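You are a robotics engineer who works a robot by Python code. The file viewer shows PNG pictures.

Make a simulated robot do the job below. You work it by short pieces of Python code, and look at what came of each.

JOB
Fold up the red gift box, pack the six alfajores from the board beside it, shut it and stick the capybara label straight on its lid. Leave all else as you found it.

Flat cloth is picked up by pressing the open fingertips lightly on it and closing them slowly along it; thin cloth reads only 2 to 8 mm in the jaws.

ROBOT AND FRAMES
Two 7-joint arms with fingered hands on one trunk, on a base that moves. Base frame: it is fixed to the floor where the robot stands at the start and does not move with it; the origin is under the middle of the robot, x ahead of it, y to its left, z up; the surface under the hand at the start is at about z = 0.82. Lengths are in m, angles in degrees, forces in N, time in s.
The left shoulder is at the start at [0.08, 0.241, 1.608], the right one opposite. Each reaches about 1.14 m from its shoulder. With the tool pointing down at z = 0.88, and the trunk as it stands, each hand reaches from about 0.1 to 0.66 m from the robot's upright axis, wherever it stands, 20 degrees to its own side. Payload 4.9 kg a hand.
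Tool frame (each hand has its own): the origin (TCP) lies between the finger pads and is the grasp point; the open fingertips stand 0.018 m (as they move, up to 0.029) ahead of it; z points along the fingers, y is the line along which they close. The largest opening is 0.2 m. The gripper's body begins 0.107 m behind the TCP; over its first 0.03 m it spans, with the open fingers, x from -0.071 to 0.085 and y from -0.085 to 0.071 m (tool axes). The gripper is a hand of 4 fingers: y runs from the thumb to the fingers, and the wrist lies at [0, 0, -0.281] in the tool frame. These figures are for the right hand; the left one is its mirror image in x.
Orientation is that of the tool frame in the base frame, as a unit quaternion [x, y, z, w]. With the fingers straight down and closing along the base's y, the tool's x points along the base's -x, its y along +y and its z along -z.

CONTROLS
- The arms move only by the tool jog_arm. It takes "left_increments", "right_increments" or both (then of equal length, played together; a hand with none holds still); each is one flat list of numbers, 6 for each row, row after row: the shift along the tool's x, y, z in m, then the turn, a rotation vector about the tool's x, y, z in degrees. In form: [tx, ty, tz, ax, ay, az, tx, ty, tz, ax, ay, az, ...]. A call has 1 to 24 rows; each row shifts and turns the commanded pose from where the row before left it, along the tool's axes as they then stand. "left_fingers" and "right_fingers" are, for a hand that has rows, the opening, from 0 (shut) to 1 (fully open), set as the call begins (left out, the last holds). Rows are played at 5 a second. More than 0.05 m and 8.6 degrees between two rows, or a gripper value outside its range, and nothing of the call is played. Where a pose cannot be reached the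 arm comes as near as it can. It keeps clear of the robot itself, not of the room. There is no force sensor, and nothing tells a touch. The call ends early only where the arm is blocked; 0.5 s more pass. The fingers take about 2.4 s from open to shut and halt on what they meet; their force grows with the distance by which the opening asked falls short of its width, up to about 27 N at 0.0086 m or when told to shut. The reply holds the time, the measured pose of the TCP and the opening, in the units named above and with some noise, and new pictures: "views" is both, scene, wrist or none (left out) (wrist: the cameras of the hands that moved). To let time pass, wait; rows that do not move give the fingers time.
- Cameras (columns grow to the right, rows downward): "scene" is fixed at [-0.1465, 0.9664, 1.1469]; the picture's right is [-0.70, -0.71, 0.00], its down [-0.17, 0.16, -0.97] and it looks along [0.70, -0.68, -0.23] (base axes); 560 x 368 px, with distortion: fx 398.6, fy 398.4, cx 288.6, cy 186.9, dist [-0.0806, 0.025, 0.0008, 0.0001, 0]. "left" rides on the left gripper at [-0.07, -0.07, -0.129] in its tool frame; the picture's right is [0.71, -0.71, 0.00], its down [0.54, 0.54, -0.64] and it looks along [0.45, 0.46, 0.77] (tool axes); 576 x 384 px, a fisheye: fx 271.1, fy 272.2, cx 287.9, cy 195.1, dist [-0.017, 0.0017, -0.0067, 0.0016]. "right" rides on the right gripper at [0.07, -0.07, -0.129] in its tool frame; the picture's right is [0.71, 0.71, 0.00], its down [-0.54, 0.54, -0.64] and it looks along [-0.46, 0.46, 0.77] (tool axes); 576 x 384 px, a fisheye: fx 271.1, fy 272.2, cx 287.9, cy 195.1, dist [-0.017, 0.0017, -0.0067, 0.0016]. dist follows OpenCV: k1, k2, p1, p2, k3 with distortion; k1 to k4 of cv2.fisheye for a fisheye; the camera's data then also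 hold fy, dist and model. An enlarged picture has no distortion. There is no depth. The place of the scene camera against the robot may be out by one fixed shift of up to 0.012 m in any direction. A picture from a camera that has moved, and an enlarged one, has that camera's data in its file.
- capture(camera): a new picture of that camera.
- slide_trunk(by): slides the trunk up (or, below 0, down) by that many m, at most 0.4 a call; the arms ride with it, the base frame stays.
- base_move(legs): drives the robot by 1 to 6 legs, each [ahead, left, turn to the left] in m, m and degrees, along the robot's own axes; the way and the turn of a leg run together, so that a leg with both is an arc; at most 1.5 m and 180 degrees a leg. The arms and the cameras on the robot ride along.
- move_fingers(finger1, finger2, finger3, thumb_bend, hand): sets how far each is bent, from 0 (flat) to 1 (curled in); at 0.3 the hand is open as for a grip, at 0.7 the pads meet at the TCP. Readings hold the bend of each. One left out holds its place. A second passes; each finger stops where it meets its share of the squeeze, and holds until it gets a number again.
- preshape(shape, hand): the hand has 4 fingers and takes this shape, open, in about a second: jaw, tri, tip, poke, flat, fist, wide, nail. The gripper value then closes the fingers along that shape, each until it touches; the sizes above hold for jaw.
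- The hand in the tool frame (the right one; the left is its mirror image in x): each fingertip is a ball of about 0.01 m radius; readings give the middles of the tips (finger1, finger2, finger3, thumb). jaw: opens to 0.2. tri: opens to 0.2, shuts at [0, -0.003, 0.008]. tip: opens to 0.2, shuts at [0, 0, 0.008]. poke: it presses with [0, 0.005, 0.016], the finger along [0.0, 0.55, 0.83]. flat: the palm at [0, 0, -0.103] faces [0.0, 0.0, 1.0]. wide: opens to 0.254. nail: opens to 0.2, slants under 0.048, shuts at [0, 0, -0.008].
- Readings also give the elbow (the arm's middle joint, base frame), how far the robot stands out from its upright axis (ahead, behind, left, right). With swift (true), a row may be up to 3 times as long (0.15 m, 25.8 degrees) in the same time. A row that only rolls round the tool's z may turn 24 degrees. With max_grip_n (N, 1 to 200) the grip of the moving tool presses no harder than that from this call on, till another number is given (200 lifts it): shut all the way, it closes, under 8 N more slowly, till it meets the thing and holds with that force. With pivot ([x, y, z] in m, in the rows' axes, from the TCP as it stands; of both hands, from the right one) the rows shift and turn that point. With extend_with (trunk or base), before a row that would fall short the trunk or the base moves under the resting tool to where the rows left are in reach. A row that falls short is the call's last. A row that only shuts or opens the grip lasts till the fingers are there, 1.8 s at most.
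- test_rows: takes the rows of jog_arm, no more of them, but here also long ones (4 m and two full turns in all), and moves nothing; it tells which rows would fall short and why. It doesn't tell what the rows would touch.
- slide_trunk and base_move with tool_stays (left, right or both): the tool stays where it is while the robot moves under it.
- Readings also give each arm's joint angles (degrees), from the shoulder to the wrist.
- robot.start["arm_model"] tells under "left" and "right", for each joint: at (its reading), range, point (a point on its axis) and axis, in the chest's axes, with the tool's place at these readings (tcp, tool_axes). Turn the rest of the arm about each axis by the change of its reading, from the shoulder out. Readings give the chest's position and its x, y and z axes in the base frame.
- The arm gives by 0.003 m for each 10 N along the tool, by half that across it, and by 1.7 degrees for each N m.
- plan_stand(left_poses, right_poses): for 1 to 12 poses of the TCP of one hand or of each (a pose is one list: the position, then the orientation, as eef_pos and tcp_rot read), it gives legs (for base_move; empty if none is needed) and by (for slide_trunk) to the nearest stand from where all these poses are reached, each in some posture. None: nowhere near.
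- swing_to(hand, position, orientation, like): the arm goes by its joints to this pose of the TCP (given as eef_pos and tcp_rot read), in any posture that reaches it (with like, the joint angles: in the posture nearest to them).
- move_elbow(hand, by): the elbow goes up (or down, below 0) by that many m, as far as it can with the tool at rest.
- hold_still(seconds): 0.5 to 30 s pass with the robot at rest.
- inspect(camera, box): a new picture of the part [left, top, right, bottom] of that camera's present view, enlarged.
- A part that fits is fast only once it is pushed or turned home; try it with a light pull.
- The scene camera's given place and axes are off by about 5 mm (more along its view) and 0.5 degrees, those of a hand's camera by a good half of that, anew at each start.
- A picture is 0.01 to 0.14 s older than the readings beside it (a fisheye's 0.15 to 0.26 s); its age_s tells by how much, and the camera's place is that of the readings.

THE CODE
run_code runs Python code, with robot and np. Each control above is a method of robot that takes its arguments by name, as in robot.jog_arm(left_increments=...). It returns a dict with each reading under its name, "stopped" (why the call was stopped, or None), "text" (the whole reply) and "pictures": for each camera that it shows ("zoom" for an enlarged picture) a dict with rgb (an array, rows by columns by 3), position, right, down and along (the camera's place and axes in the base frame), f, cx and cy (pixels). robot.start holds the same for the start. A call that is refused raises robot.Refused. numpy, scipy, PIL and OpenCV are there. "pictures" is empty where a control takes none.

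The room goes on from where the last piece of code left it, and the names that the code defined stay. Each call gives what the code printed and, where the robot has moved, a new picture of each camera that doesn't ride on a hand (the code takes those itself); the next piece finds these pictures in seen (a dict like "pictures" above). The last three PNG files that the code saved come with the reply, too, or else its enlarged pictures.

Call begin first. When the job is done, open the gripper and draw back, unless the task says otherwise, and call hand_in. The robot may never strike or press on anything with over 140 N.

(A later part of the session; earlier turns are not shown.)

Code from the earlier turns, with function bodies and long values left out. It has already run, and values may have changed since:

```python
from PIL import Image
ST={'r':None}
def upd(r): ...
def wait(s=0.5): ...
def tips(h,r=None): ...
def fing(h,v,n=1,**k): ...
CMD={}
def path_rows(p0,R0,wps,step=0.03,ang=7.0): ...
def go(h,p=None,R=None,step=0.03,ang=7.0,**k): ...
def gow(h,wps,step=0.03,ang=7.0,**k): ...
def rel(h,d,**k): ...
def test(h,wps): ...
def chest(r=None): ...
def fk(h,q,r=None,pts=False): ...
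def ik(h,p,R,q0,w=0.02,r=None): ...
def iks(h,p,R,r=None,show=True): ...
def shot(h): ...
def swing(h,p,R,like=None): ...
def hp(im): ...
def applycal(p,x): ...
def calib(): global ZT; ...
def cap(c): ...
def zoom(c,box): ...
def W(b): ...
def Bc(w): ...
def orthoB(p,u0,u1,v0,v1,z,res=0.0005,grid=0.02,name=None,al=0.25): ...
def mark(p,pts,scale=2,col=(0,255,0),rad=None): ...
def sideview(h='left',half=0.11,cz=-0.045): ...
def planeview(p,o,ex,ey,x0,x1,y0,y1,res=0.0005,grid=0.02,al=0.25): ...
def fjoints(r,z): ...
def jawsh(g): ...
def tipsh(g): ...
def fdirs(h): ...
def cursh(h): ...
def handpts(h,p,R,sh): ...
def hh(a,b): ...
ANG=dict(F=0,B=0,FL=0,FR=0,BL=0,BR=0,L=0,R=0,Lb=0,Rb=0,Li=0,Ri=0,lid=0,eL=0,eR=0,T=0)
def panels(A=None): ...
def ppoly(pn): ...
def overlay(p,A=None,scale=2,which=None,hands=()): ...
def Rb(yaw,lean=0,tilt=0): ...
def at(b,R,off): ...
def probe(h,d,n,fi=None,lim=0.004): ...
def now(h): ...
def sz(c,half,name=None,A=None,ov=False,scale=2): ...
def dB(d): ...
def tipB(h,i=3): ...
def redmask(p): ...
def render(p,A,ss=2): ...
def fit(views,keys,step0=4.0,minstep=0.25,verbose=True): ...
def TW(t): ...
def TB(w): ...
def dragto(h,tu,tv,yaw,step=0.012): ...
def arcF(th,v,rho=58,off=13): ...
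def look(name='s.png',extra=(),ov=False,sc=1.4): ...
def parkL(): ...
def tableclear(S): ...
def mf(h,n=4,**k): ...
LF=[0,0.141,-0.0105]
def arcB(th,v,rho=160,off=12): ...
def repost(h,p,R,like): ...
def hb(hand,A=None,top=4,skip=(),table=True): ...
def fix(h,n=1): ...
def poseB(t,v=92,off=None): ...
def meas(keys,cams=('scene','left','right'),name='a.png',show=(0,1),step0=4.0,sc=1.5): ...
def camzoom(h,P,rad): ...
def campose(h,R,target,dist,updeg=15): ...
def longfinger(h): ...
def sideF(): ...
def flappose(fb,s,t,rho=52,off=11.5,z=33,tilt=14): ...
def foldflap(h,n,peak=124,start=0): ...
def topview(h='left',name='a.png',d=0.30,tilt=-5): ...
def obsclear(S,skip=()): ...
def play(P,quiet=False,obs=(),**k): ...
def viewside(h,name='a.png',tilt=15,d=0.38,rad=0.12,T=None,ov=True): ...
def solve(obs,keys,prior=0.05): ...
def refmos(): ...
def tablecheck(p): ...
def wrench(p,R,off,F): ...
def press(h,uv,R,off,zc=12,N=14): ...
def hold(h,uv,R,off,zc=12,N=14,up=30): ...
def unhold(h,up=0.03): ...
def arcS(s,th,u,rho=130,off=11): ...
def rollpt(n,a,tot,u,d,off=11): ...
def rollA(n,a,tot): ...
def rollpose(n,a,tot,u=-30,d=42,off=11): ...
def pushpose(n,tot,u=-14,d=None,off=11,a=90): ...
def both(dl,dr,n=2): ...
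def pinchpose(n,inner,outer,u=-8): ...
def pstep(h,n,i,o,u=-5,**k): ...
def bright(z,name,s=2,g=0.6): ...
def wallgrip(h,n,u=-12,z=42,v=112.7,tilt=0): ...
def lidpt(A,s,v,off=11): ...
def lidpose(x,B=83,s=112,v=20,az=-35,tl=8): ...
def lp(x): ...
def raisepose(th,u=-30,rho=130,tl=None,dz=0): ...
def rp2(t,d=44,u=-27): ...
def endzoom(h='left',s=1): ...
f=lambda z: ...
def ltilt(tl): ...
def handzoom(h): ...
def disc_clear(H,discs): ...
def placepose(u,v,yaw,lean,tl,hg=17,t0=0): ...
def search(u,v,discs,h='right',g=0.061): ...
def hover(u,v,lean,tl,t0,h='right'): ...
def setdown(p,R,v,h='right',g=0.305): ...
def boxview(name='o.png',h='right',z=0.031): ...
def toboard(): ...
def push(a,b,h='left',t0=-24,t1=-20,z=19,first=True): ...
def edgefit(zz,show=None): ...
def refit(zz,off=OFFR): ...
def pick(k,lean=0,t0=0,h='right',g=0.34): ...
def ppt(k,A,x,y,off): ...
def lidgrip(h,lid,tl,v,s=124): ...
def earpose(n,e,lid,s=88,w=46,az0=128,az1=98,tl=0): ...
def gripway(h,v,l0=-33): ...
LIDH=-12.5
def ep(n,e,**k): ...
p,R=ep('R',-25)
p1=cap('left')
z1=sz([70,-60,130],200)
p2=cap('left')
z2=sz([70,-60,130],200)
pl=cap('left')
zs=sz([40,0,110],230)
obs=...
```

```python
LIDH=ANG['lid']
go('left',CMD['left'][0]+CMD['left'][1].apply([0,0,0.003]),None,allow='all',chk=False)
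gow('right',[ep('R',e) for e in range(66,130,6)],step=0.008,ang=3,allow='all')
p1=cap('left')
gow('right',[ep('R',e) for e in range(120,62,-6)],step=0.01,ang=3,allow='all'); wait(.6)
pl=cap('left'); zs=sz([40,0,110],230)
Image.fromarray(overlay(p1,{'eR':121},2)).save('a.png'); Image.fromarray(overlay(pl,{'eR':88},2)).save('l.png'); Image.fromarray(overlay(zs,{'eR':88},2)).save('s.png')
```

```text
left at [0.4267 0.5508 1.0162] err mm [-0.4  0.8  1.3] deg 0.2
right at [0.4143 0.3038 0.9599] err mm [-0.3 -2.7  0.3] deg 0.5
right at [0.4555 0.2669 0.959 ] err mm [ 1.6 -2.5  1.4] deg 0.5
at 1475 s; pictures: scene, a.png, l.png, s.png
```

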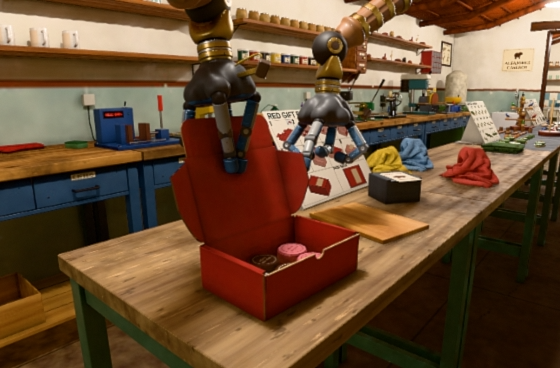

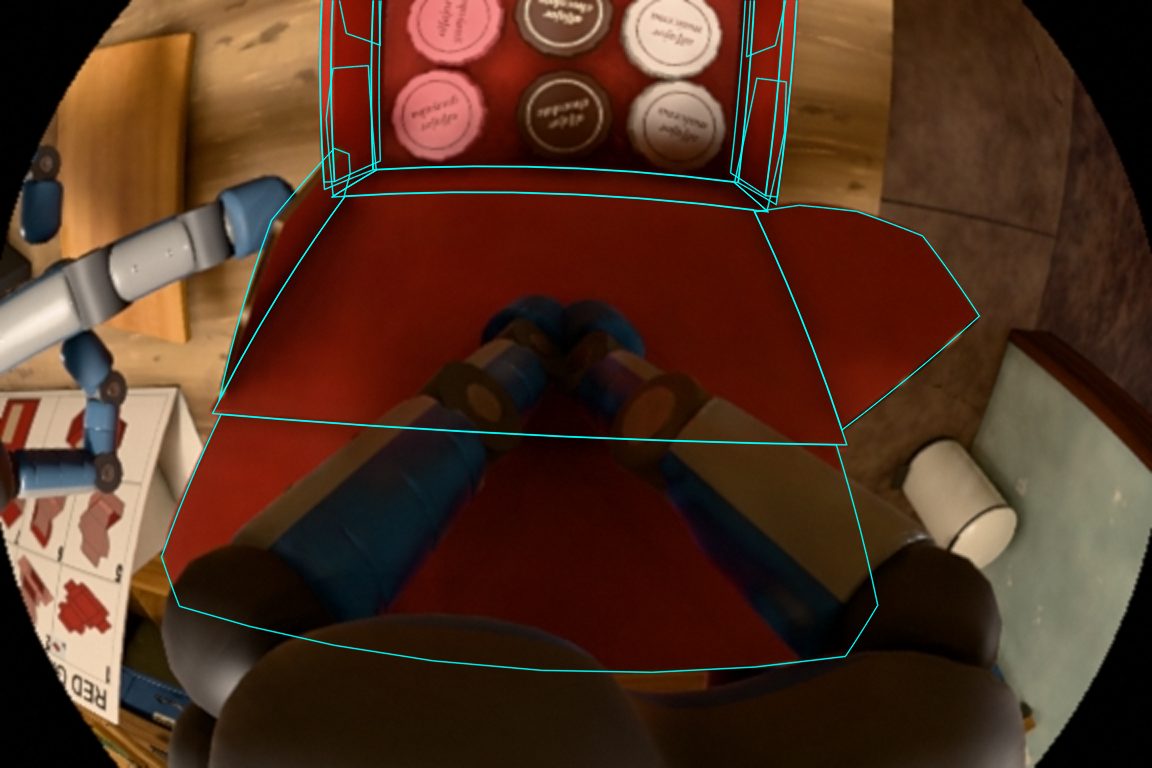

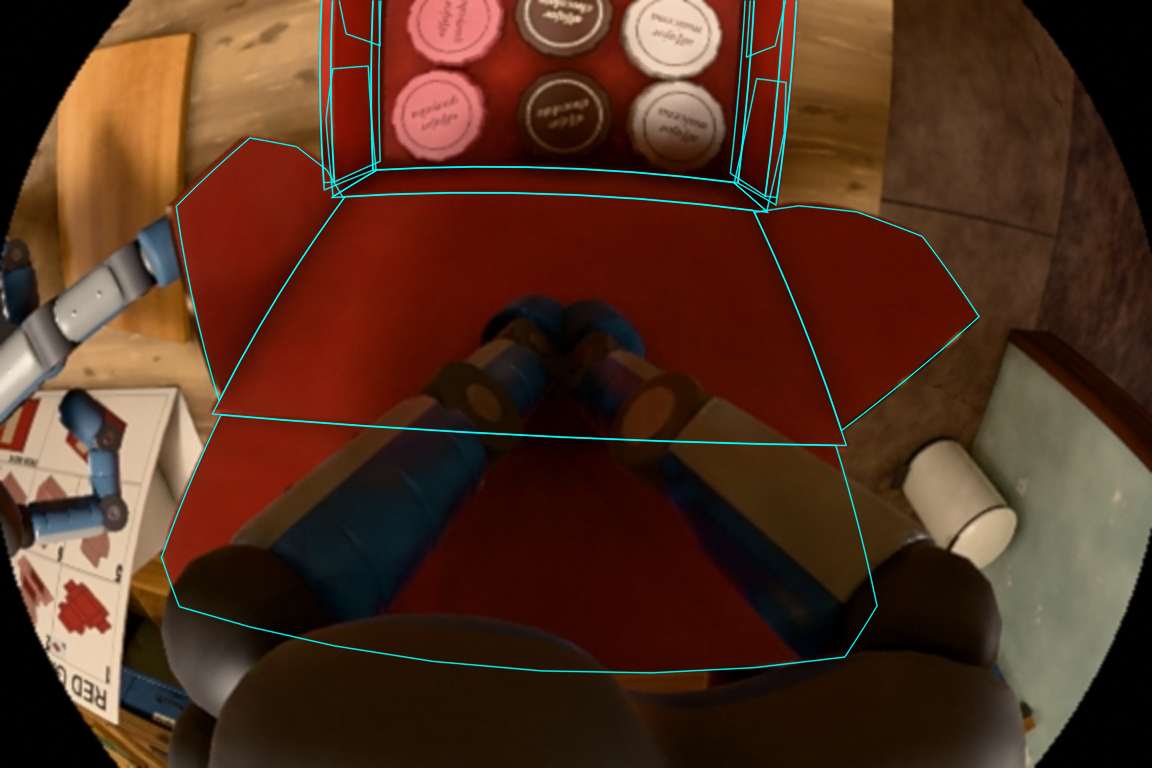

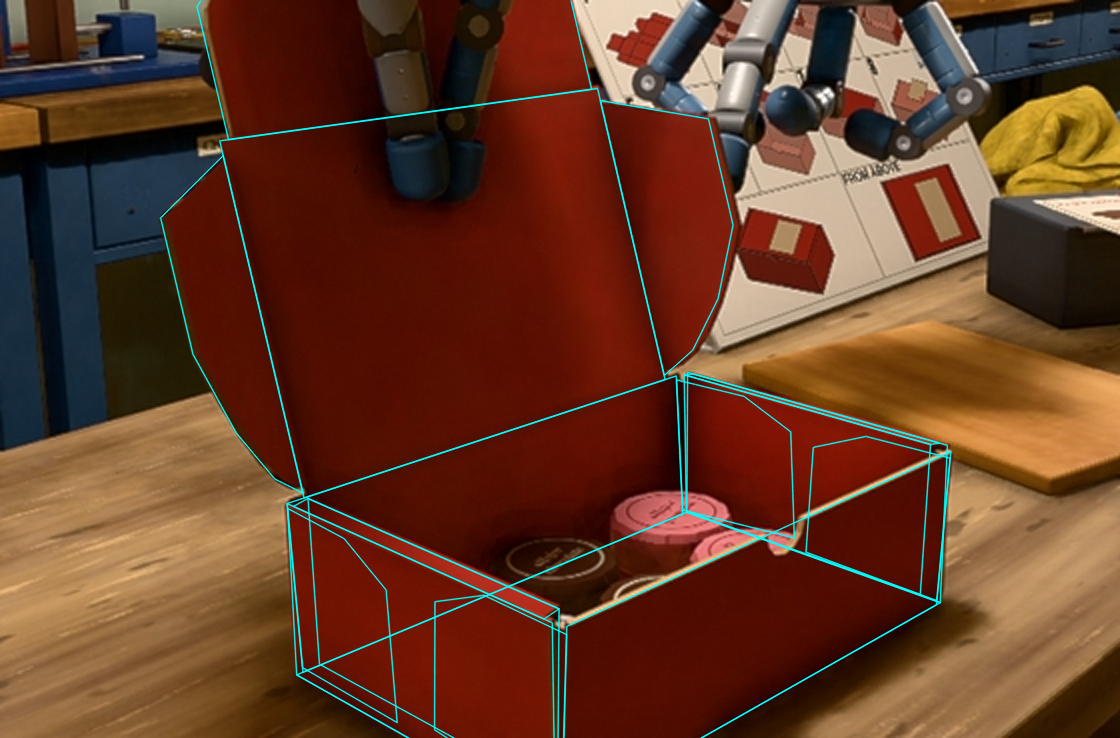

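```python
gow('right',[ep('R',e) for e in range(72,130,8)]+[ep('R',129)],step=0.008,ang=3,allow='all',quiet=True)
gow('right',[ep('R',e) for e in range(120,62,-8)],step=0.01,ang=3,allow='all',quiet=True); ANG['eR']=89
rel('right',dB([0,-40,30]),quiet=True); go('right',W([0.0,-0.30,0.33]),Rb(60,0,0),quiet=True)
upd(robot.preshape(shape='jaw',hand='right')); fing('right',0.5,4,max_grip_n=200)
fing('left',0.5,6,max_grip_n=200); wait(.8)
gow('left',[lidgrip('left',-18,14,15,s=160),lidgrip('left',-25,16,15,s=200),lidgrip('left',-25,12,15,s=262)],step=0.015,allow='all')
go('left',W([0.03,0.30,0.33]),Rb(-90,-90,0),quiet=True,allow='all'); longfinger('left')
RV=Rb(45,0,30); pv=campose('right',RV,W([0.11,0,0.16]),0.38,14); go('right',pv,RV,quiet=True); wait(.6)
ANG['lid']=-28
pr=cap('right'); zs=sz([70,0,130],260)
Image.fromarray(overlay(pr,None,2)).save('r.png'); Image.fromarray(overlay(zs,None,2)).save('s.png')
```

```text
left at [0.5274 0.549  1.1262] err mm [ 1.  -1.6  0.4] deg 0.3
left 4 [0.75, 0.25, 0.75, 0.81] [[-0.034, -0.0003, -0.0386], [0.0003, 0.1187, -0.0019], [0.0344, -0.0004, -0.039], [-0.0004, 0.0004, 0.0084]]
left 3 [0.75, 0.0, 0.75, 0.99] [[-0.034, -0.0003, -0.0386], [0.0003, 0.1402, -0.0102], [0.0344, -0.0004, -0.039], [0.0009, 0.0343, -0.0491]]
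at 1516 s; pictures: scene, r.png, s.png
```

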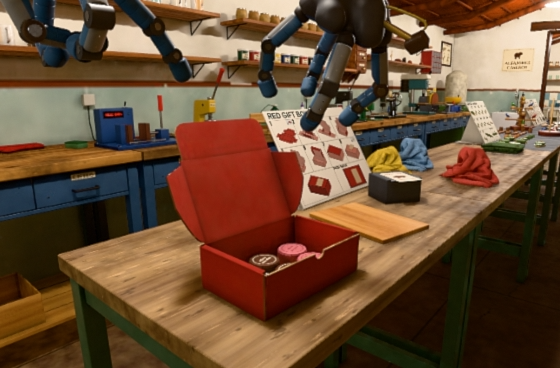

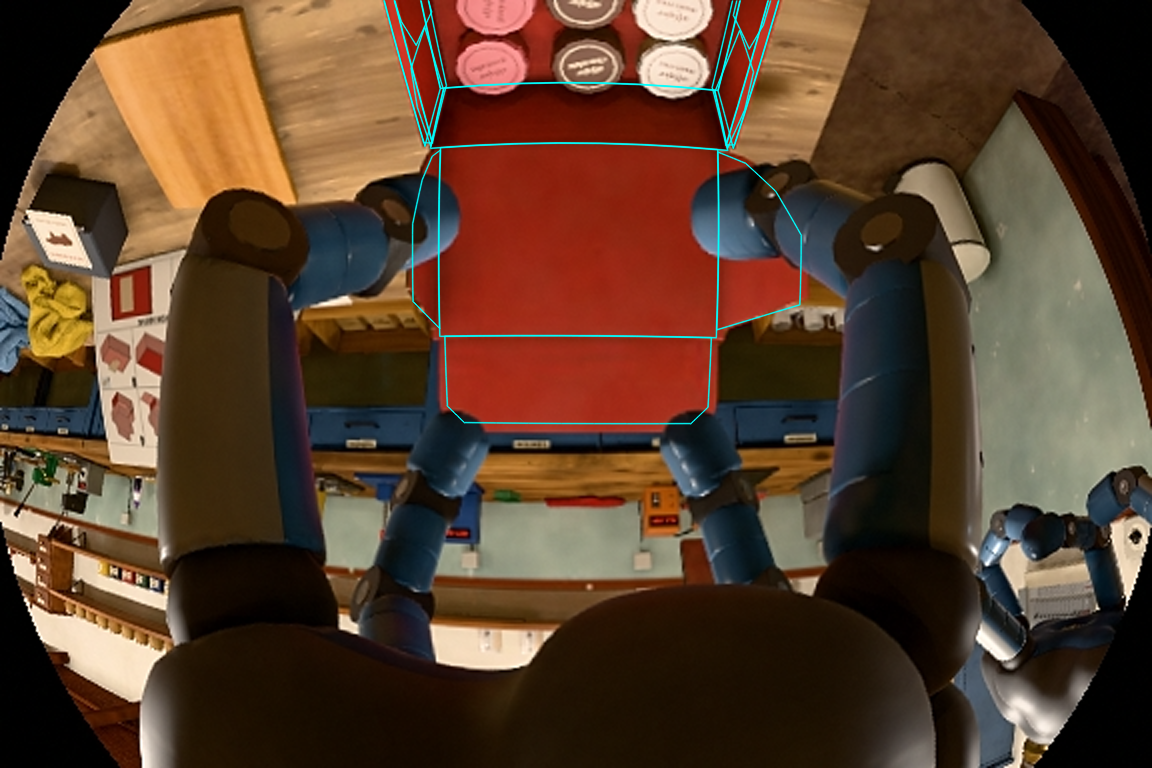

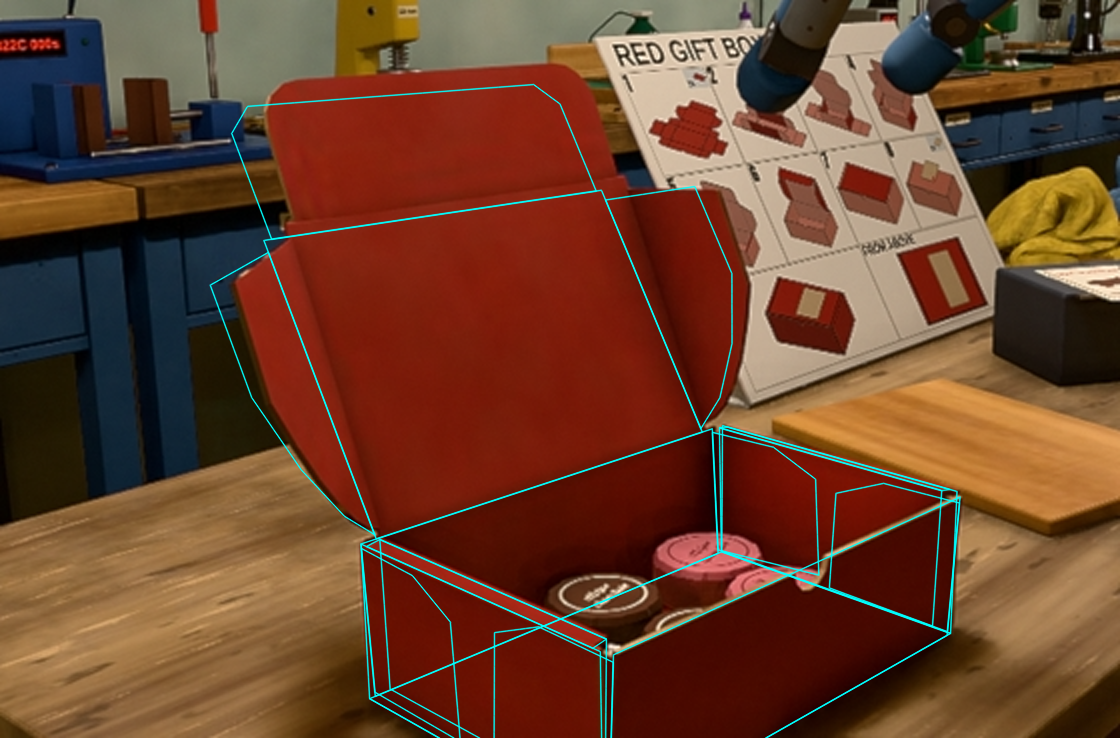

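```python
ANG['lid']=-20
wr=[lidgrip('right',-16,10,-20,s=270),lidgrip('right',-20,16,-20,s=228),lidgrip('right',-20,16,-20,s=180),lidgrip('right',-14,14,-20,s=124)]
gow('right',[(W([0.06,-0.02,0.36]),wr[0][1])]+wr[:3],quiet=True)
gow('right',wr[3:],step=0.012,allow='all'); fix('right')
fing('right',0.0,3,max_grip_n=22); wait(.5)
go('right',CMD['right'][0]+CMD['right'][1].apply([0,0,0.004]),None,allow='all',chk=False)
tb=Bc(tips('right'))*1000; print(np.round(tb,1).tolist(),ST['r']['right_finger_gap'])
ANG['lid']=LIDH=-16
for e in (10,30,60,90,126):
    p,R=ep('L',e); H=handpts('left',p,R,'long'); print(e,np.round(p,3),hb(H,{'eL':max(e,34)},3),hh(H,now('right')))
print(test('left',[ep('L',e) for e in (10,60,126)])[:200])
pr=cap('right'); zs=sz([40,0,110],230)
Image.fromarray(overlay(pr,None,2)).save('r.png'); Image.fromarray(overlay(zs,None,2)).save('s.png')
```

```text
right at [0.4393 0.5096 1.0134] err mm [-0.5 -2.2 -0.9] deg 0.3
right fixed [ 0.3 -0.4  1.1] deg 0.4
right at [0.4406 0.5115 1.0121] err mm [ 1.8 -0.3  1.7] deg 0.4
[[112.1, -11.4, 186.2], [130.1, -10.9, 184.0], [130.1, -29.4, 183.3], [112.2, -25.6, 185.9]] 0.0073
10 [0.502 0.8   0.944] [(16, 'eL', 'f2d'), (35, 'lid', 'f2t'), (56, 'T', 'f2d')] (137, 'f2d', 'f2m')
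30 [0.476 0.803 0.95 ] [(2, 'eL', 'f2d'), (35, 'lid', 'f2t'), (57, 'T', 'f2d')] (134, 'f2d', 'f1m')
60 [0.44  0.797 0.957] [(0, 'eL', 'f2t'), (35, 'lid', 'f2t'), (56, 'T', 'f2d')] (121, 'f2d', 'f1m')
90 [0.413 0.781 0.961] [(-1, 'eL', 'f2t'), (35, 'lid', 'f2t'), (54, 'T', 'f2d')] (102, 'f2d', 'f1m')
126 [0.398 0.754 0.96 ] [(-1, 'eL', 'f2t'), (32, 'lid', 'f2d'), (46, 'T', 'f2m')] (78, 'f2d', 'f1m')
every row is in reach
left fingertips at the last pose, as now bent (base frame): [[0.365, 0.763, 0.998], [0.385, 0.617, 0.989], [0.433, 0.756, 0.999], [0.396, 0.727, 1.013]]
at 1527 s; pictures: scene, r.png, s.png
```

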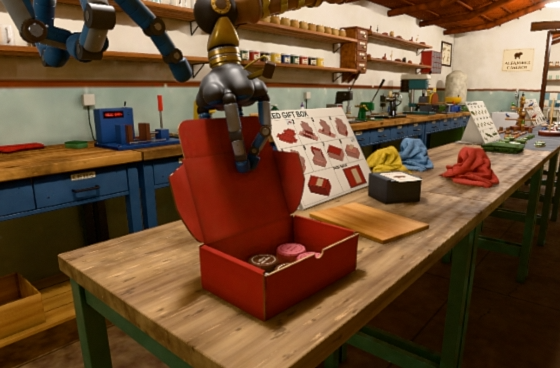

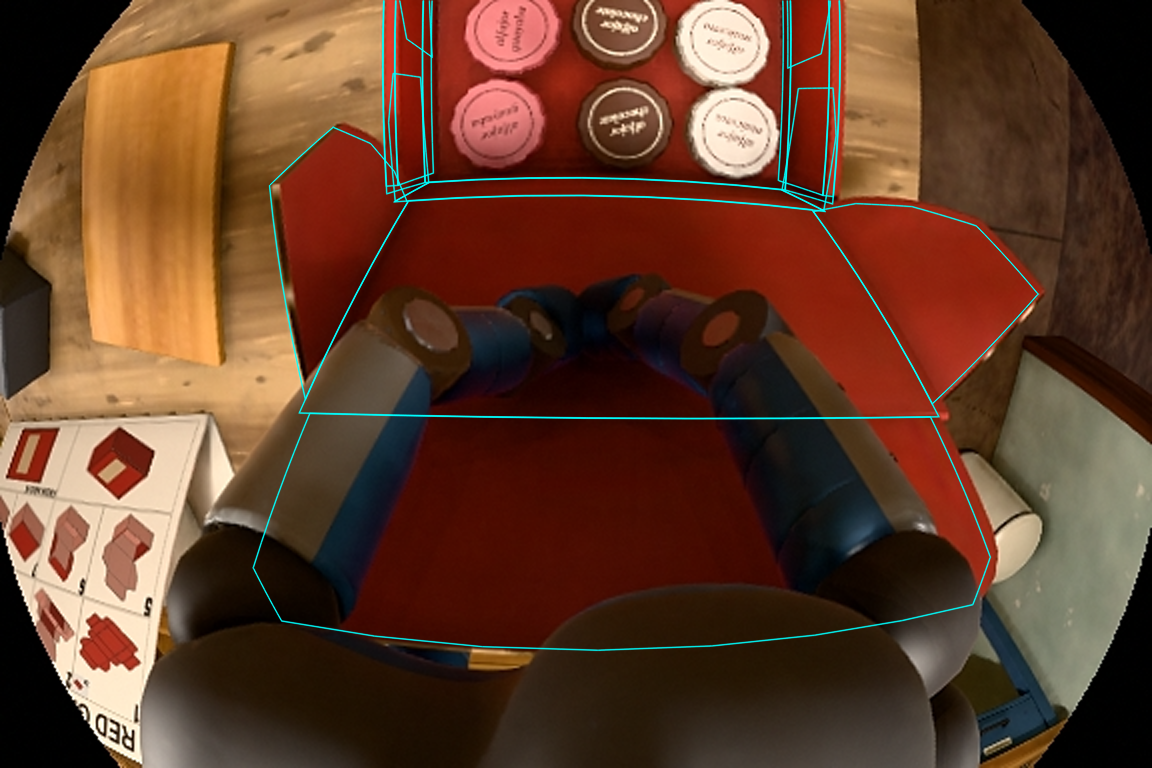

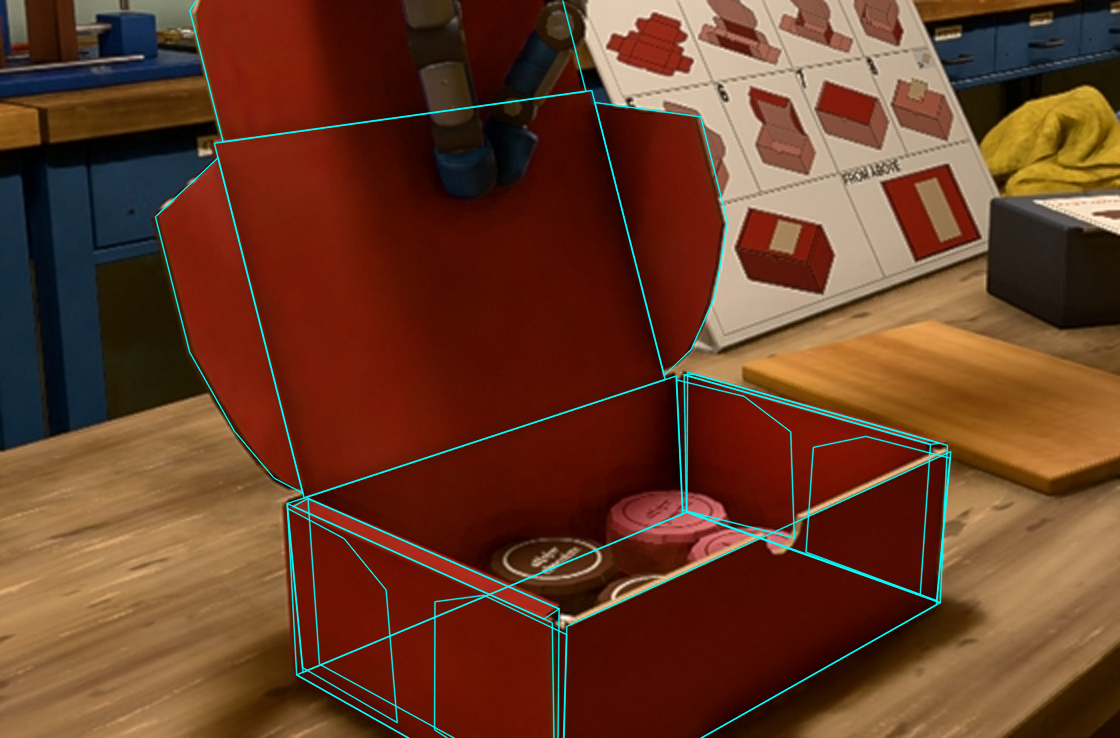

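```python
p,R=ep('L',10); gow('left',[(p+dB([15,50,70]),R),(p+dB([5,25,0]),R),(p,R)]); fix('left')
gow('left',[ep('L',e) for e in range(19,128,6)],step=0.008,ang=3,allow='all')
p1=cap('right')
gow('left',[ep('L',e) for e in range(120,62,-6)],step=0.01,ang=3,allow='all'); wait(.6)
pr=cap('right'); zs=sz([40,0,110],230)
Image.fromarray(overlay(p1,{'eL':121},2)).save('a.png'); Image.fromarray(overlay(pr,{'eL':88},2)).save('r.png'); Image.fromarray(overlay(zs,{'eL':88},2)).save('s.png')
```

```text
left at [0.5026 0.7977 0.9428] err mm [ 0.9 -1.8 -1.2] deg 0.3
left fixed [-1.6  2.2  0.4] deg 0.5
left at [0.399  0.7537 0.9608] err mm [0.6 0.1 0.9] deg 0.6
left at [0.4327 0.794  0.958 ] err mm [-1.3 -0.6  0.2] deg 0.1
at 1539 s; pictures: scene, a.png, r.png, s.png
```

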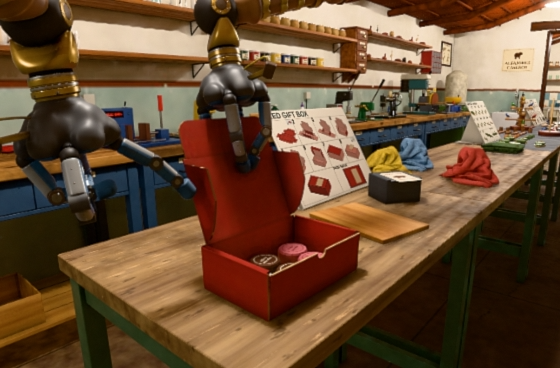

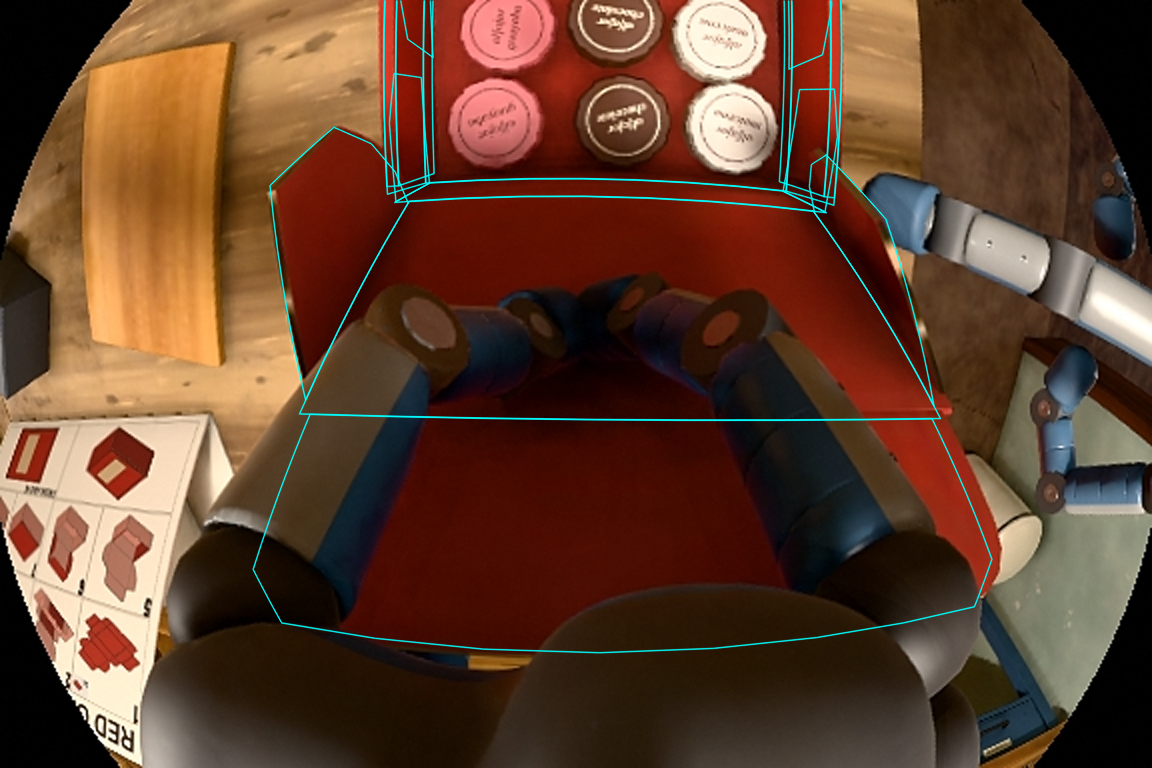

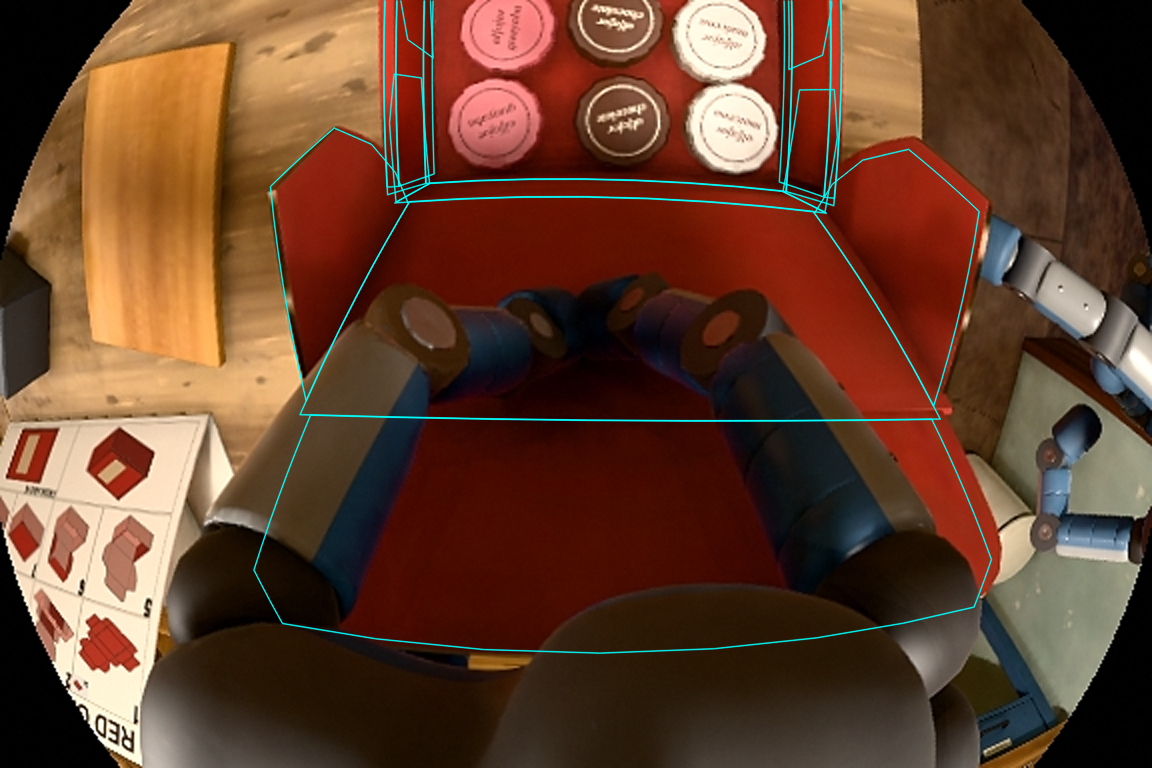

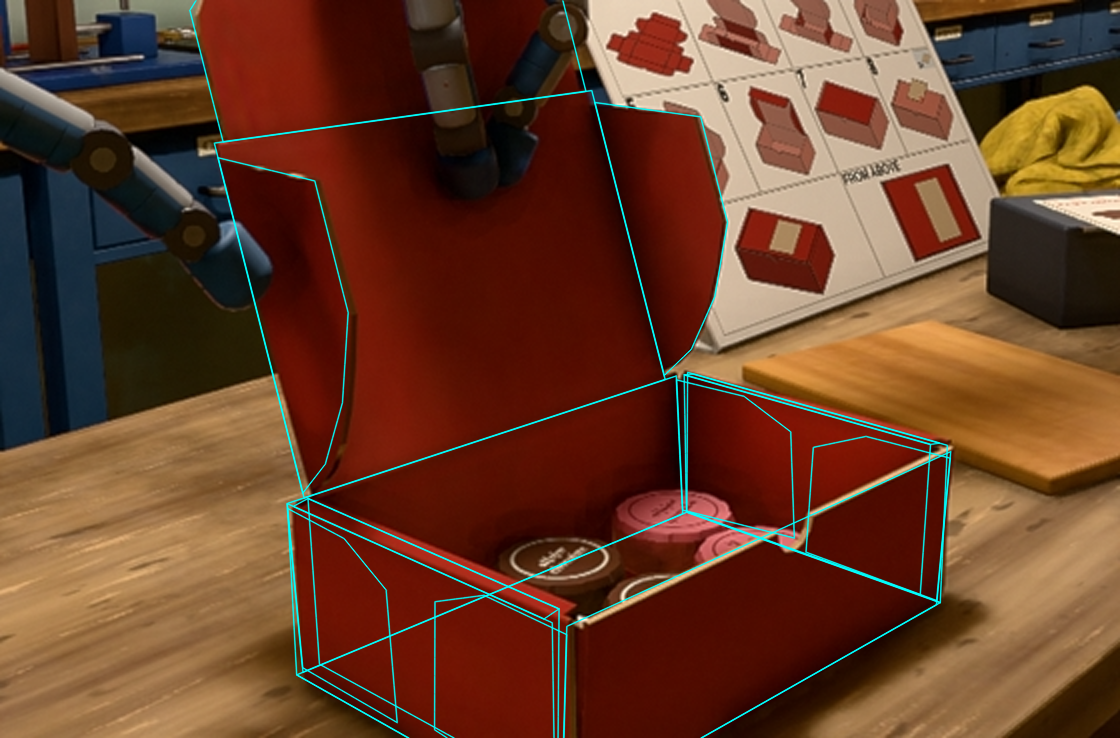

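```python
ANG['eL']=88
obs=[(pr,2,'eL',(262,169),(989,203)),(pr,2,'eL',(212,169),(915,136)),(pr,2,'lid',(291,105),(950,410)),(pr,2,'eR',(262,-169),(273,190)),(pr,2,'eR',(212,-169),(335,127)),
(zs,2,'eL',(262,169),(318,182)),(zs,2,'eL',(212,169),(355,316)),(zs,2,'lid',(291,105),(216,143)),(zs,2,'lid',(291,-105),(592,90)),(zs,2,'F',(-147,113),(583,622)),(zs,2,'F',(-147,-113),(952,447)),(zs,2,'L',(76.5,190),(290,503))]
solve(obs,['u','v','a','lid','eL','eR','B'])
LP=-12
def proppose(az,tl,v,s=95,lid=LP): R=Rb(az,az,tl); return at(ppt('lid',{'lid':lid},146+s,v,11.5),R,LF),R
def tuckpose(th,az,tl0,tl1,v,d=48,lid=LP):
    R=Rb(az,az,np.interp(th,[0,100],[tl0,tl1])); return at(ppt('T',{'lid':lid,'T':th},291+d,v,-11.5),R,LF),R
res=[]
for azL,tlL,vL in [(a,t,v) for a in (-15,-30,-40) for t in (10,20,30) for v in (10,30,50)]:
    HL=handpts('left',*proppose(azL,tlL,vL),'long'); bl=min(hb((HL[0][[i for i,l in enumerate(HL[1]) if l not in('f2t','f2d')]],[l for l in HL[1] if l not in('f2t','f2d')]),{'lid':LP,'T':th},1)[0] for th in (0,70,105))
    res.append((bl,azL,tlL,vL))
print(sorted(res,reverse=True)[:8])
```

```text
box [0.3198 0.5247 0.82  ] yaw 3.93 {'lid': -18.4, 'eL': 85.5, 'eR': 90.4, 'B': 88.0} res [-3, -4, -2, 2, -5, -4, 0, -2, 0, 1, -2, 0, -4, -1, 1, 2, -4, 1, -1, 3, -1, 1, 0, -1]
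[((8, 'T', 'f2m'), -15, 30, 50), ((8, 'T', 'f2m'), -15, 30, 30), ((8, 'T', 'f2m'), -15, 30, 10), ((8, 'T', 'f2m'), -30, 30, 50), ((8, 'T', 'f2m'), -30, 30, 30), ((8, 'T', 'f2m'), -30, 30, 10), ((5, 'T', 'f2p'), -40, 30, 30), ((5, 'T', 'f2p'), -40, 30, 10)]
at 1539 s; pictures: none, as the robot has not moved
```

```python
LIDH=ANG['lid']
gow('left',[ep('L',e) for e in range(72,126,8)]+[ep('L',127)],step=0.008,ang=3,allow='all',quiet=True)
gow('left',[ep('L',e) for e in range(120,62,-8)],step=0.01,ang=3,allow='all',quiet=True); ANG['eL']=88
LP=-15
def rest(H,lab=('f2t','f2d')): m=[i for i,l in enumerate(H[1]) if l not in lab]; return (H[0][m],[H[1][i] for i in m])
res=[]
for azL,tlL,vL in [(a,t,v) for a in (-20,-32) for t in (22,30) for v in (25,45)]:
    HL=handpts('left',*proppose(azL,tlL,vL,lid=LP),'long'); bl=min(hb(rest(HL),{'lid':LP,'T':th},1)[0] for th in (0,70,100))
    for azR in (25,45,60):
        for vR in (-25,-45):
            Hs=[(th,handpts('right',*tuckpose(th,azR,-20,-10,vR,lid=LP),'long')) for th in (-30,0,35,70,100)]
            c=min(hh(H,HL) for th,H in Hs); b=min(hb(rest(H,('f2',)),{'lid':LP,'T':max(th,0)},1)[0] for th,H in Hs)
            res.append((min(c[0]-10,b[0],bl[0]+8),azL,tlL,vL,azR,vR,c,b,bl))
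for r in sorted(res,reverse=True)[:8]: print(r)
```

```text
(-8, -20, 30, 45, 60, -25, (67, 'f2t', 'f2d'), (-8, 'T', 'f2d'), (17, 'T', 'f2m'))
(-8, -20, 30, 45, 60, -45, (84, 'f2t', 'f2d'), (-8, 'T', 'f2d'), (17, 'T', 'f2m'))
(-8, -20, 30, 45, 45, -25, (67, 'f2t', 'f2d'), (-8, 'T', 'f2d'), (17, 'T', 'f2m'))
(-8, -20, 30, 45, 45, -45, (84, 'f2t', 'f2d'), (-8, 'T', 'f2d'), (17, 'T', 'f2m'))
(-8, -20, 30, 45, 25, -25, (67, 'f2t', 'f2d'), (-8, 'T', 'f2d'), (17, 'T', 'f2m'))
(-8, -20, 30, 45, 25, -45, (81, 'f1m', 'palm'), (-8, 'T', 'f2d'), (17, 'T', 'f2m'))
(-8, -20, 30, 25, 60, -25, (51, 'f2t', 'f2d'), (-8, 'T', 'f2d'), (17, 'T', 'f2m'))
(-8, -20, 30, 25, 60, -45, (67, 'f2t', 'f2d'), (-8, 'T', 'f2d'), (17, 'T', 'f2m'))
at 1545 s; pictures: scene
```

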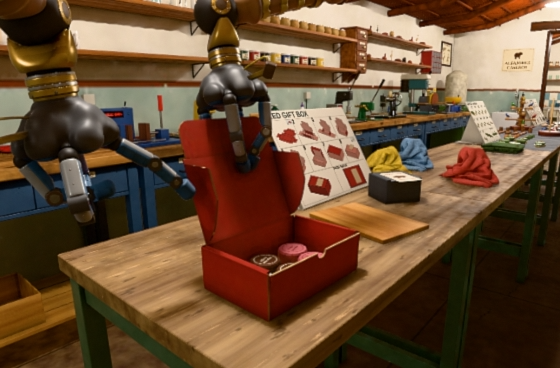

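```python
fing('right',0.45,6,max_grip_n=200); wait(.8)
gow('right',[lidgrip('right',-18,14,-20,s=160),lidgrip('right',-20,14,-20,s=200),lidgrip('right',-20,12,-20,s=262)],step=0.015,allow='all',quiet=True)
go('right',W([0.04,-0.17,0.35]),Rb(45,45,-20),quiet=True,allow='all'); longfinger('right')
ANG['lid']=-20
PL=proppose(-25,30,10,lid=LP); HL=handpts('left',*PL,'long')
print(hb(rest(HL),{'lid':LP,'T':95},3))
TP=lambda th:tuckpose(th,45,-20,-10,-5,lid=LP)
for th in (-40,0,35,70,95): H=handpts('right',*TP(th),'long'); print(th,hh(H,HL),hb(rest(H,('f2t','f2d','f2m')),{'lid':LP,'T':max(th,0)},2))
print(test('right',[TP(t) for t in (-40,0,50,95)])[:150])
rel('left',dB([-10,40,20]),quiet=True)
wl=[(W([-0.06,0.28,0.22]),Rb(-60,-60,15)),(PL[0]+dB([-110,40,30]),PL[1]),(PL[0]+dB([-60,10,10]),PL[1]),(PL[0]+dB([-15,0,0]),PL[1])]
print(test('left',wl)[:200]); print(min(hh(handpts('left',p,R,'long'),now('right')) for p,R in path_rows(*CMD['left'],wl,0.03,8)))
```

```text
right 4 [0.75, 0.25, 0.75, 0.81] [[0.0333, -0.0005, -0.038], [0.0, 0.1182, -0.0017], [-0.0341, -0.0005, -0.0389], [-0.0002, 0.0002, 0.0078]]
right 3 [0.75, 0.02, 0.75, 0.99] [[0.0333, -0.0005, -0.038], [0.0001, 0.1399, -0.0099], [-0.0341, -0.0005, -0.0389], [0.0001, 0.0348, -0.0485]]
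[(22, 'T', 'f2m'), (23, 'Lb', 'f3d'), (23, 'Li', 'f3d')]
-40 (74, 'f2t', 'f2d') [(14, 'T', 'f2p'), (73, 'lid', 'f3d')]
0 (77, 'f2t', 'f2d') [(40, 'T', 'f2p'), (101, 'lid', 'f3d')]
35 (68, 'f2t', 'f2d') [(44, 'T', 'f2p'), (105, 'eR', 'f3d')]
70 (49, 'f2t', 'f2d') [(54, 'T', 'f2p'), (90, 'eR', 'f3d')]
95 (32, 'f2t', 'f2d') [(63, 'T', 'f2p'), (74, 'eR', 'f3d')]
every row is in reach
right fingertips at the last pose, as now bent (base frame): [[0.282, 0.446, 1.105], [0.395, 0.524, 1.052], [0.333, 0.402, 1.107
left hand would fall short: row 2, 3 (row 2: joint 3 at its end (1 is at the shoulder); short by 0.036 m and 6.0 degrees; another posture of the arm reaches the last pose; with extend_with the robot l
(152, 'f2d', 'f2t')
at 1566 s; pictures: scene
```

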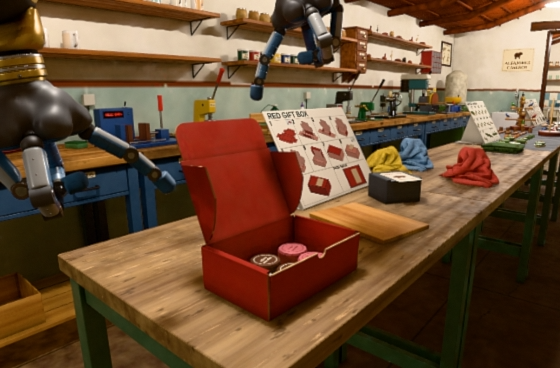

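```python
wl=[(W([-0.03,0.30,0.22]),Rb(-70,-70,15)),(PL[0]+dB([-30,70,100]),Rb(-35,-35,25)),(PL[0]+dB([-30,10,70]),PL[1]),(PL[0]+dB([-12,0,0]),PL[1])]
print(test('left',wl+[PL])[:300]); print(min(hh(handpts('left',p,R,'long'),now('right')) for p,R in path_rows(*CMD['left'],wl,0.03,8)))
gow('left',wl); fix('left')
print(np.round(Bc(tips('left')[1])*1000,1),ST['r']['left_joint angles'])
zs=sz([50,0,140],230,'s.png',ov=True)
```

```text
every row is in reach
left fingertips at the last pose, as now bent (base frame): [[0.273, 0.559, 0.941], [0.412, 0.542, 0.986], [0.298, 0.623, 0.941], [0.308, 0.582, 0.967]]
(119, 'f2d', 'f2t')
left at [0.2907 0.5819 0.9066] err mm [-1.3 -0.5 -0.5] deg 0.5
left fixed [ 0.9  0.6 -0.4] deg 0.1
[ 82.4  11.2 165.6] [85.0, 40.2, -138.5, 123.0, 6.9, -66.2, 38.9]
at 1571 s; pictures: scene, s.png
```

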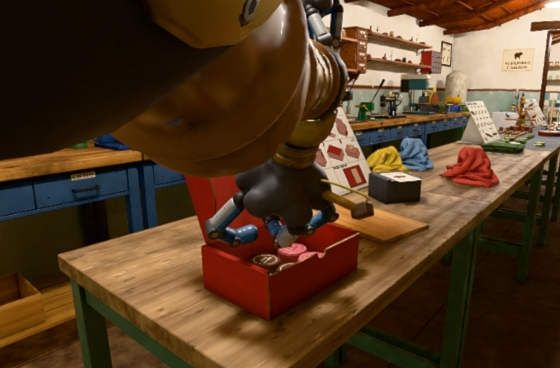

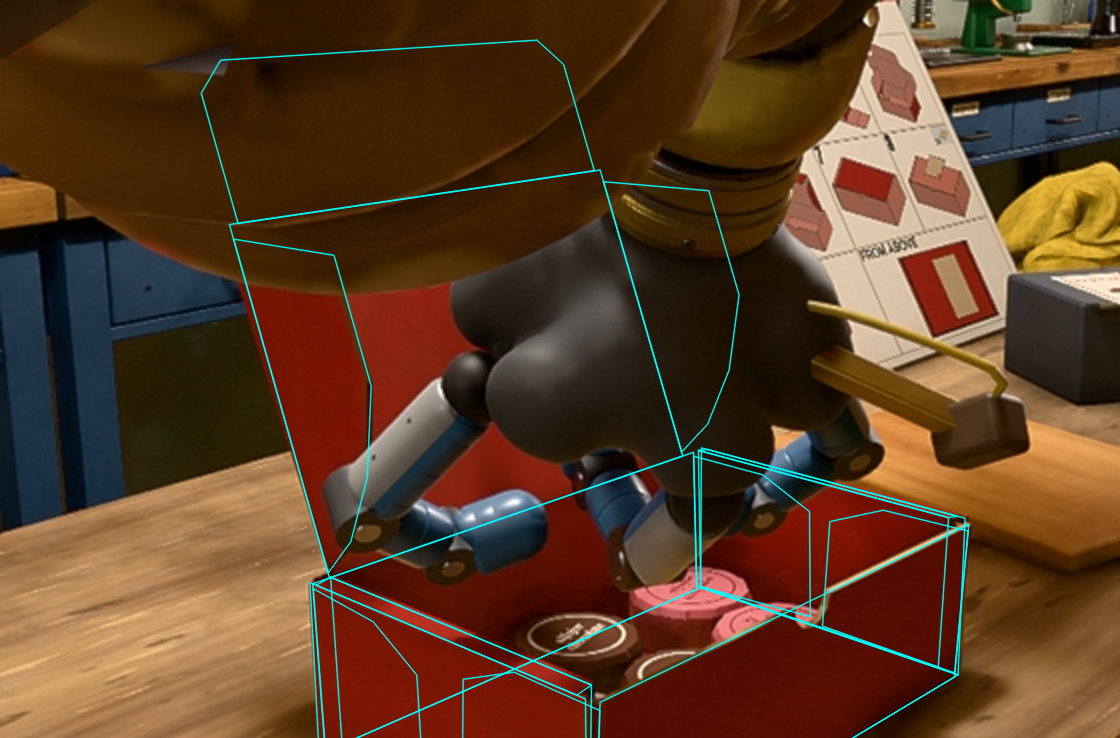

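```python
print(ST['r']['left_elbow'])
go('left',*PL,step=0.006,allow='all')
p,R=TP(-48); gow('right',[(p+dB([5,0,75]),R),(p,R)],step=0.02); fix('right')
gow('right',[TP(t) for t in range(-40,51,6)],step=0.008,ang=3,allow='all')
pr=cap('right'); pl=cap('left')
Image.fromarray(overlay(pr,{'lid':LP,'T':50},2)).save('r.png'); Image.fromarray(overlay(pl,{'lid':LP,'T':50},2)).save('l.png')
print(np.round(Bc(tips('left')[1])*1000,1),np.round(Bc(tips('right')[1])*1000,1))
```

```text
[-0.0868, 0.9672, 1.1862]
left at [0.3058 0.5837 0.9078] err mm [1.8 0.5 0.7] deg 0.1
Traceback (most recent call last):
  File "code186", line 3, in <module>
    p,R=TP(-48); gow('right',[(p+dB([5,0,75]),R),(p,R)],step=0.02); fix('right')
                 ~~~^^^^^^^^^^^^^^^^^^^^^^^^^^^^^^^^^^^^^^^^^^^^^^
  File "code7", line 46, in gow
    return play({h:path_rows(*CMD[h],wps,step,ang)},**k)
  File "code73", line 23, in play
    return _play3(P,quiet,**k)
  File "code52", line 12, in play
    if c[0]<min(2,c0[0]-1): raise RuntimeError('%s would touch the box: %s'%(h,c))
                            ^^^^^^^^^^^^^^^^^^^^^^^^^^^^^^^^^^^^^^^^^^^^^^^^^^^^^^
RuntimeError: right would touch the box: (-8, 'T', 'f2m')
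at 1572 s; pictures: scene
```

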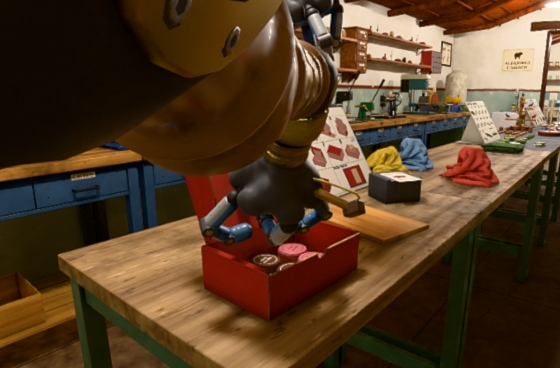

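```python
r=upd(robot.move_elbow(hand='left',by=0.2)); print(r['text'][:200],r['left_elbow'],r['left_joint angles']); print(np.round(Bc(tips('left')[1])*1000,1))
def TS(du,z): R=TP(0)[1]; return at([du,-5,z],R,LF),R
print(ppt('T',{'lid':-20,'T':0},358,0,0),[ (u,hb(handpts('right',*TS(u,252),'long'),None,1)) for u in (175,185,195)])
print(np.round(ppt('T',{'lid':LP,'T':0},291+48,-5,-11.5)))
```

```text
time: 1574.3
left_eef_pos: [0.303, 0.5845, 0.9071]
left_tcp_rot: [0.796, 0.546, 0.146, 0.215]
left_finger_gap: 0.0342
left_shape: fingers
left_bend: [0.75, 0.0, 0.75, 0.99]
left_fingertips: [[-0.034,  [0.1986, 0.9794, 1.3823] [39.7, 72.6, -143.4, 122.0, 5.7, -59.3, 96.6]
[ 92.3  11.9 166.2]
[156.703    0.     269.0783] [(175, [(4, 'T', 'f2d')]), (185, [(14, 'T', 'f2d')]), (195, [(24, 'T', 'f2d')])]
[145.  -5. 254.]
at 1574 s; pictures: scene
```

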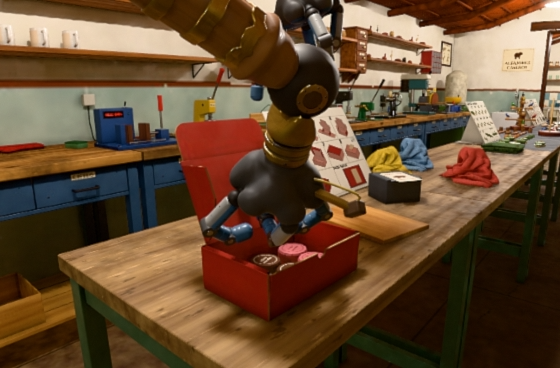

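```python
p,R=TS(187,252); gow('right',[(p+dB([0,0,75]),R),(p,R)],step=0.02); fix('right')
gow('right',[TS(160,254)]+[TP(t) for t in range(0,51,6)],step=0.008,ang=3,allow='all')
zs=sz([60,0,160],200); Image.fromarray(overlay(zs,{'lid':LP,'T':48},2)).save('s.png')
print(np.round(Bc(tips('left')[1])*1000,1),np.round(Bc(tips('right')[1])*1000,1))
```

```text
right at [0.4182 0.4312 1.1111] err mm [0.9 1.2 0.7] deg 0.4
right fixed [-0.1 -1.5  1.4] deg 0.3
right at [0.3341 0.4207 1.1059] err mm [ 0.6 -1.6  0.9] deg 1.3
[ 89.6  10.3 170. ] [102.2  -5.3 260.3]
at 1581 s; pictures: scene, s.png
```

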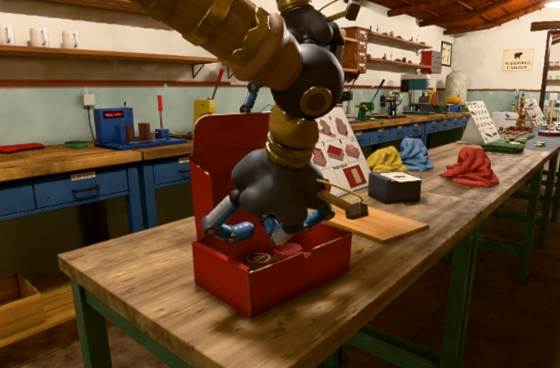

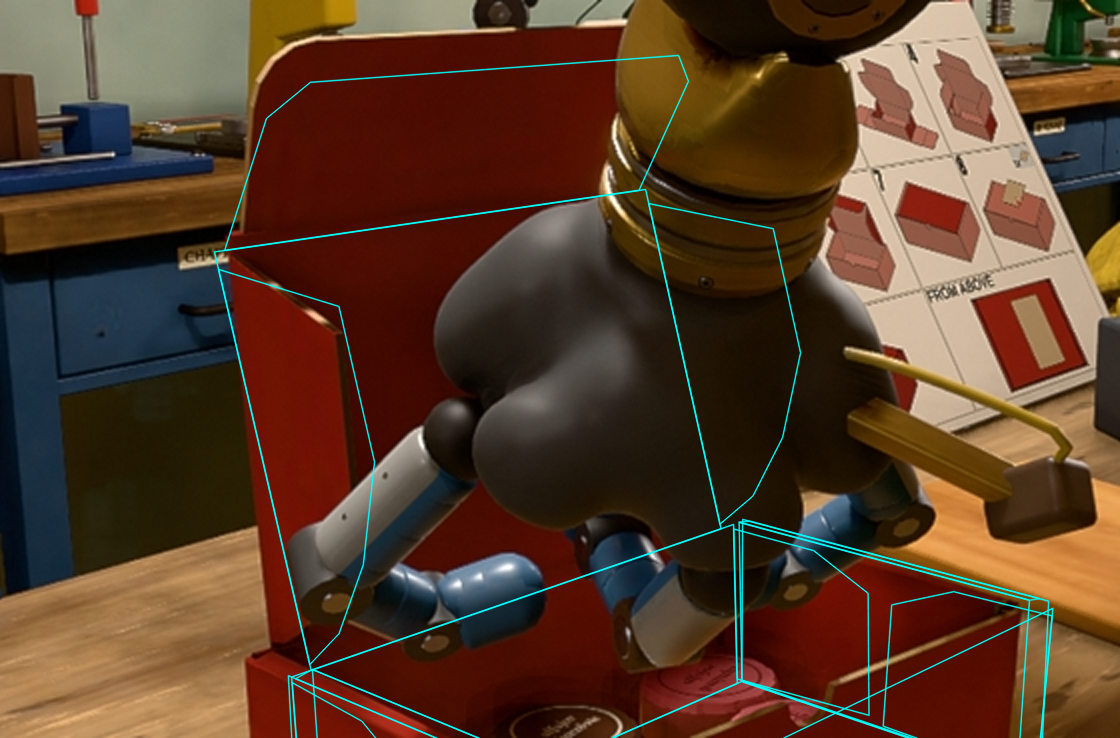

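```python
zs=sz([50,0,130],260); Image.fromarray(overlay(zs,{'lid':0,'T':15},2)).save('s.png')
pr=cap('right'); Image.fromarray(overlay(pr,{'lid':0,'T':15},2)).save('r.png')
```

```text
at 1581 s; pictures: s.png, r.png
```

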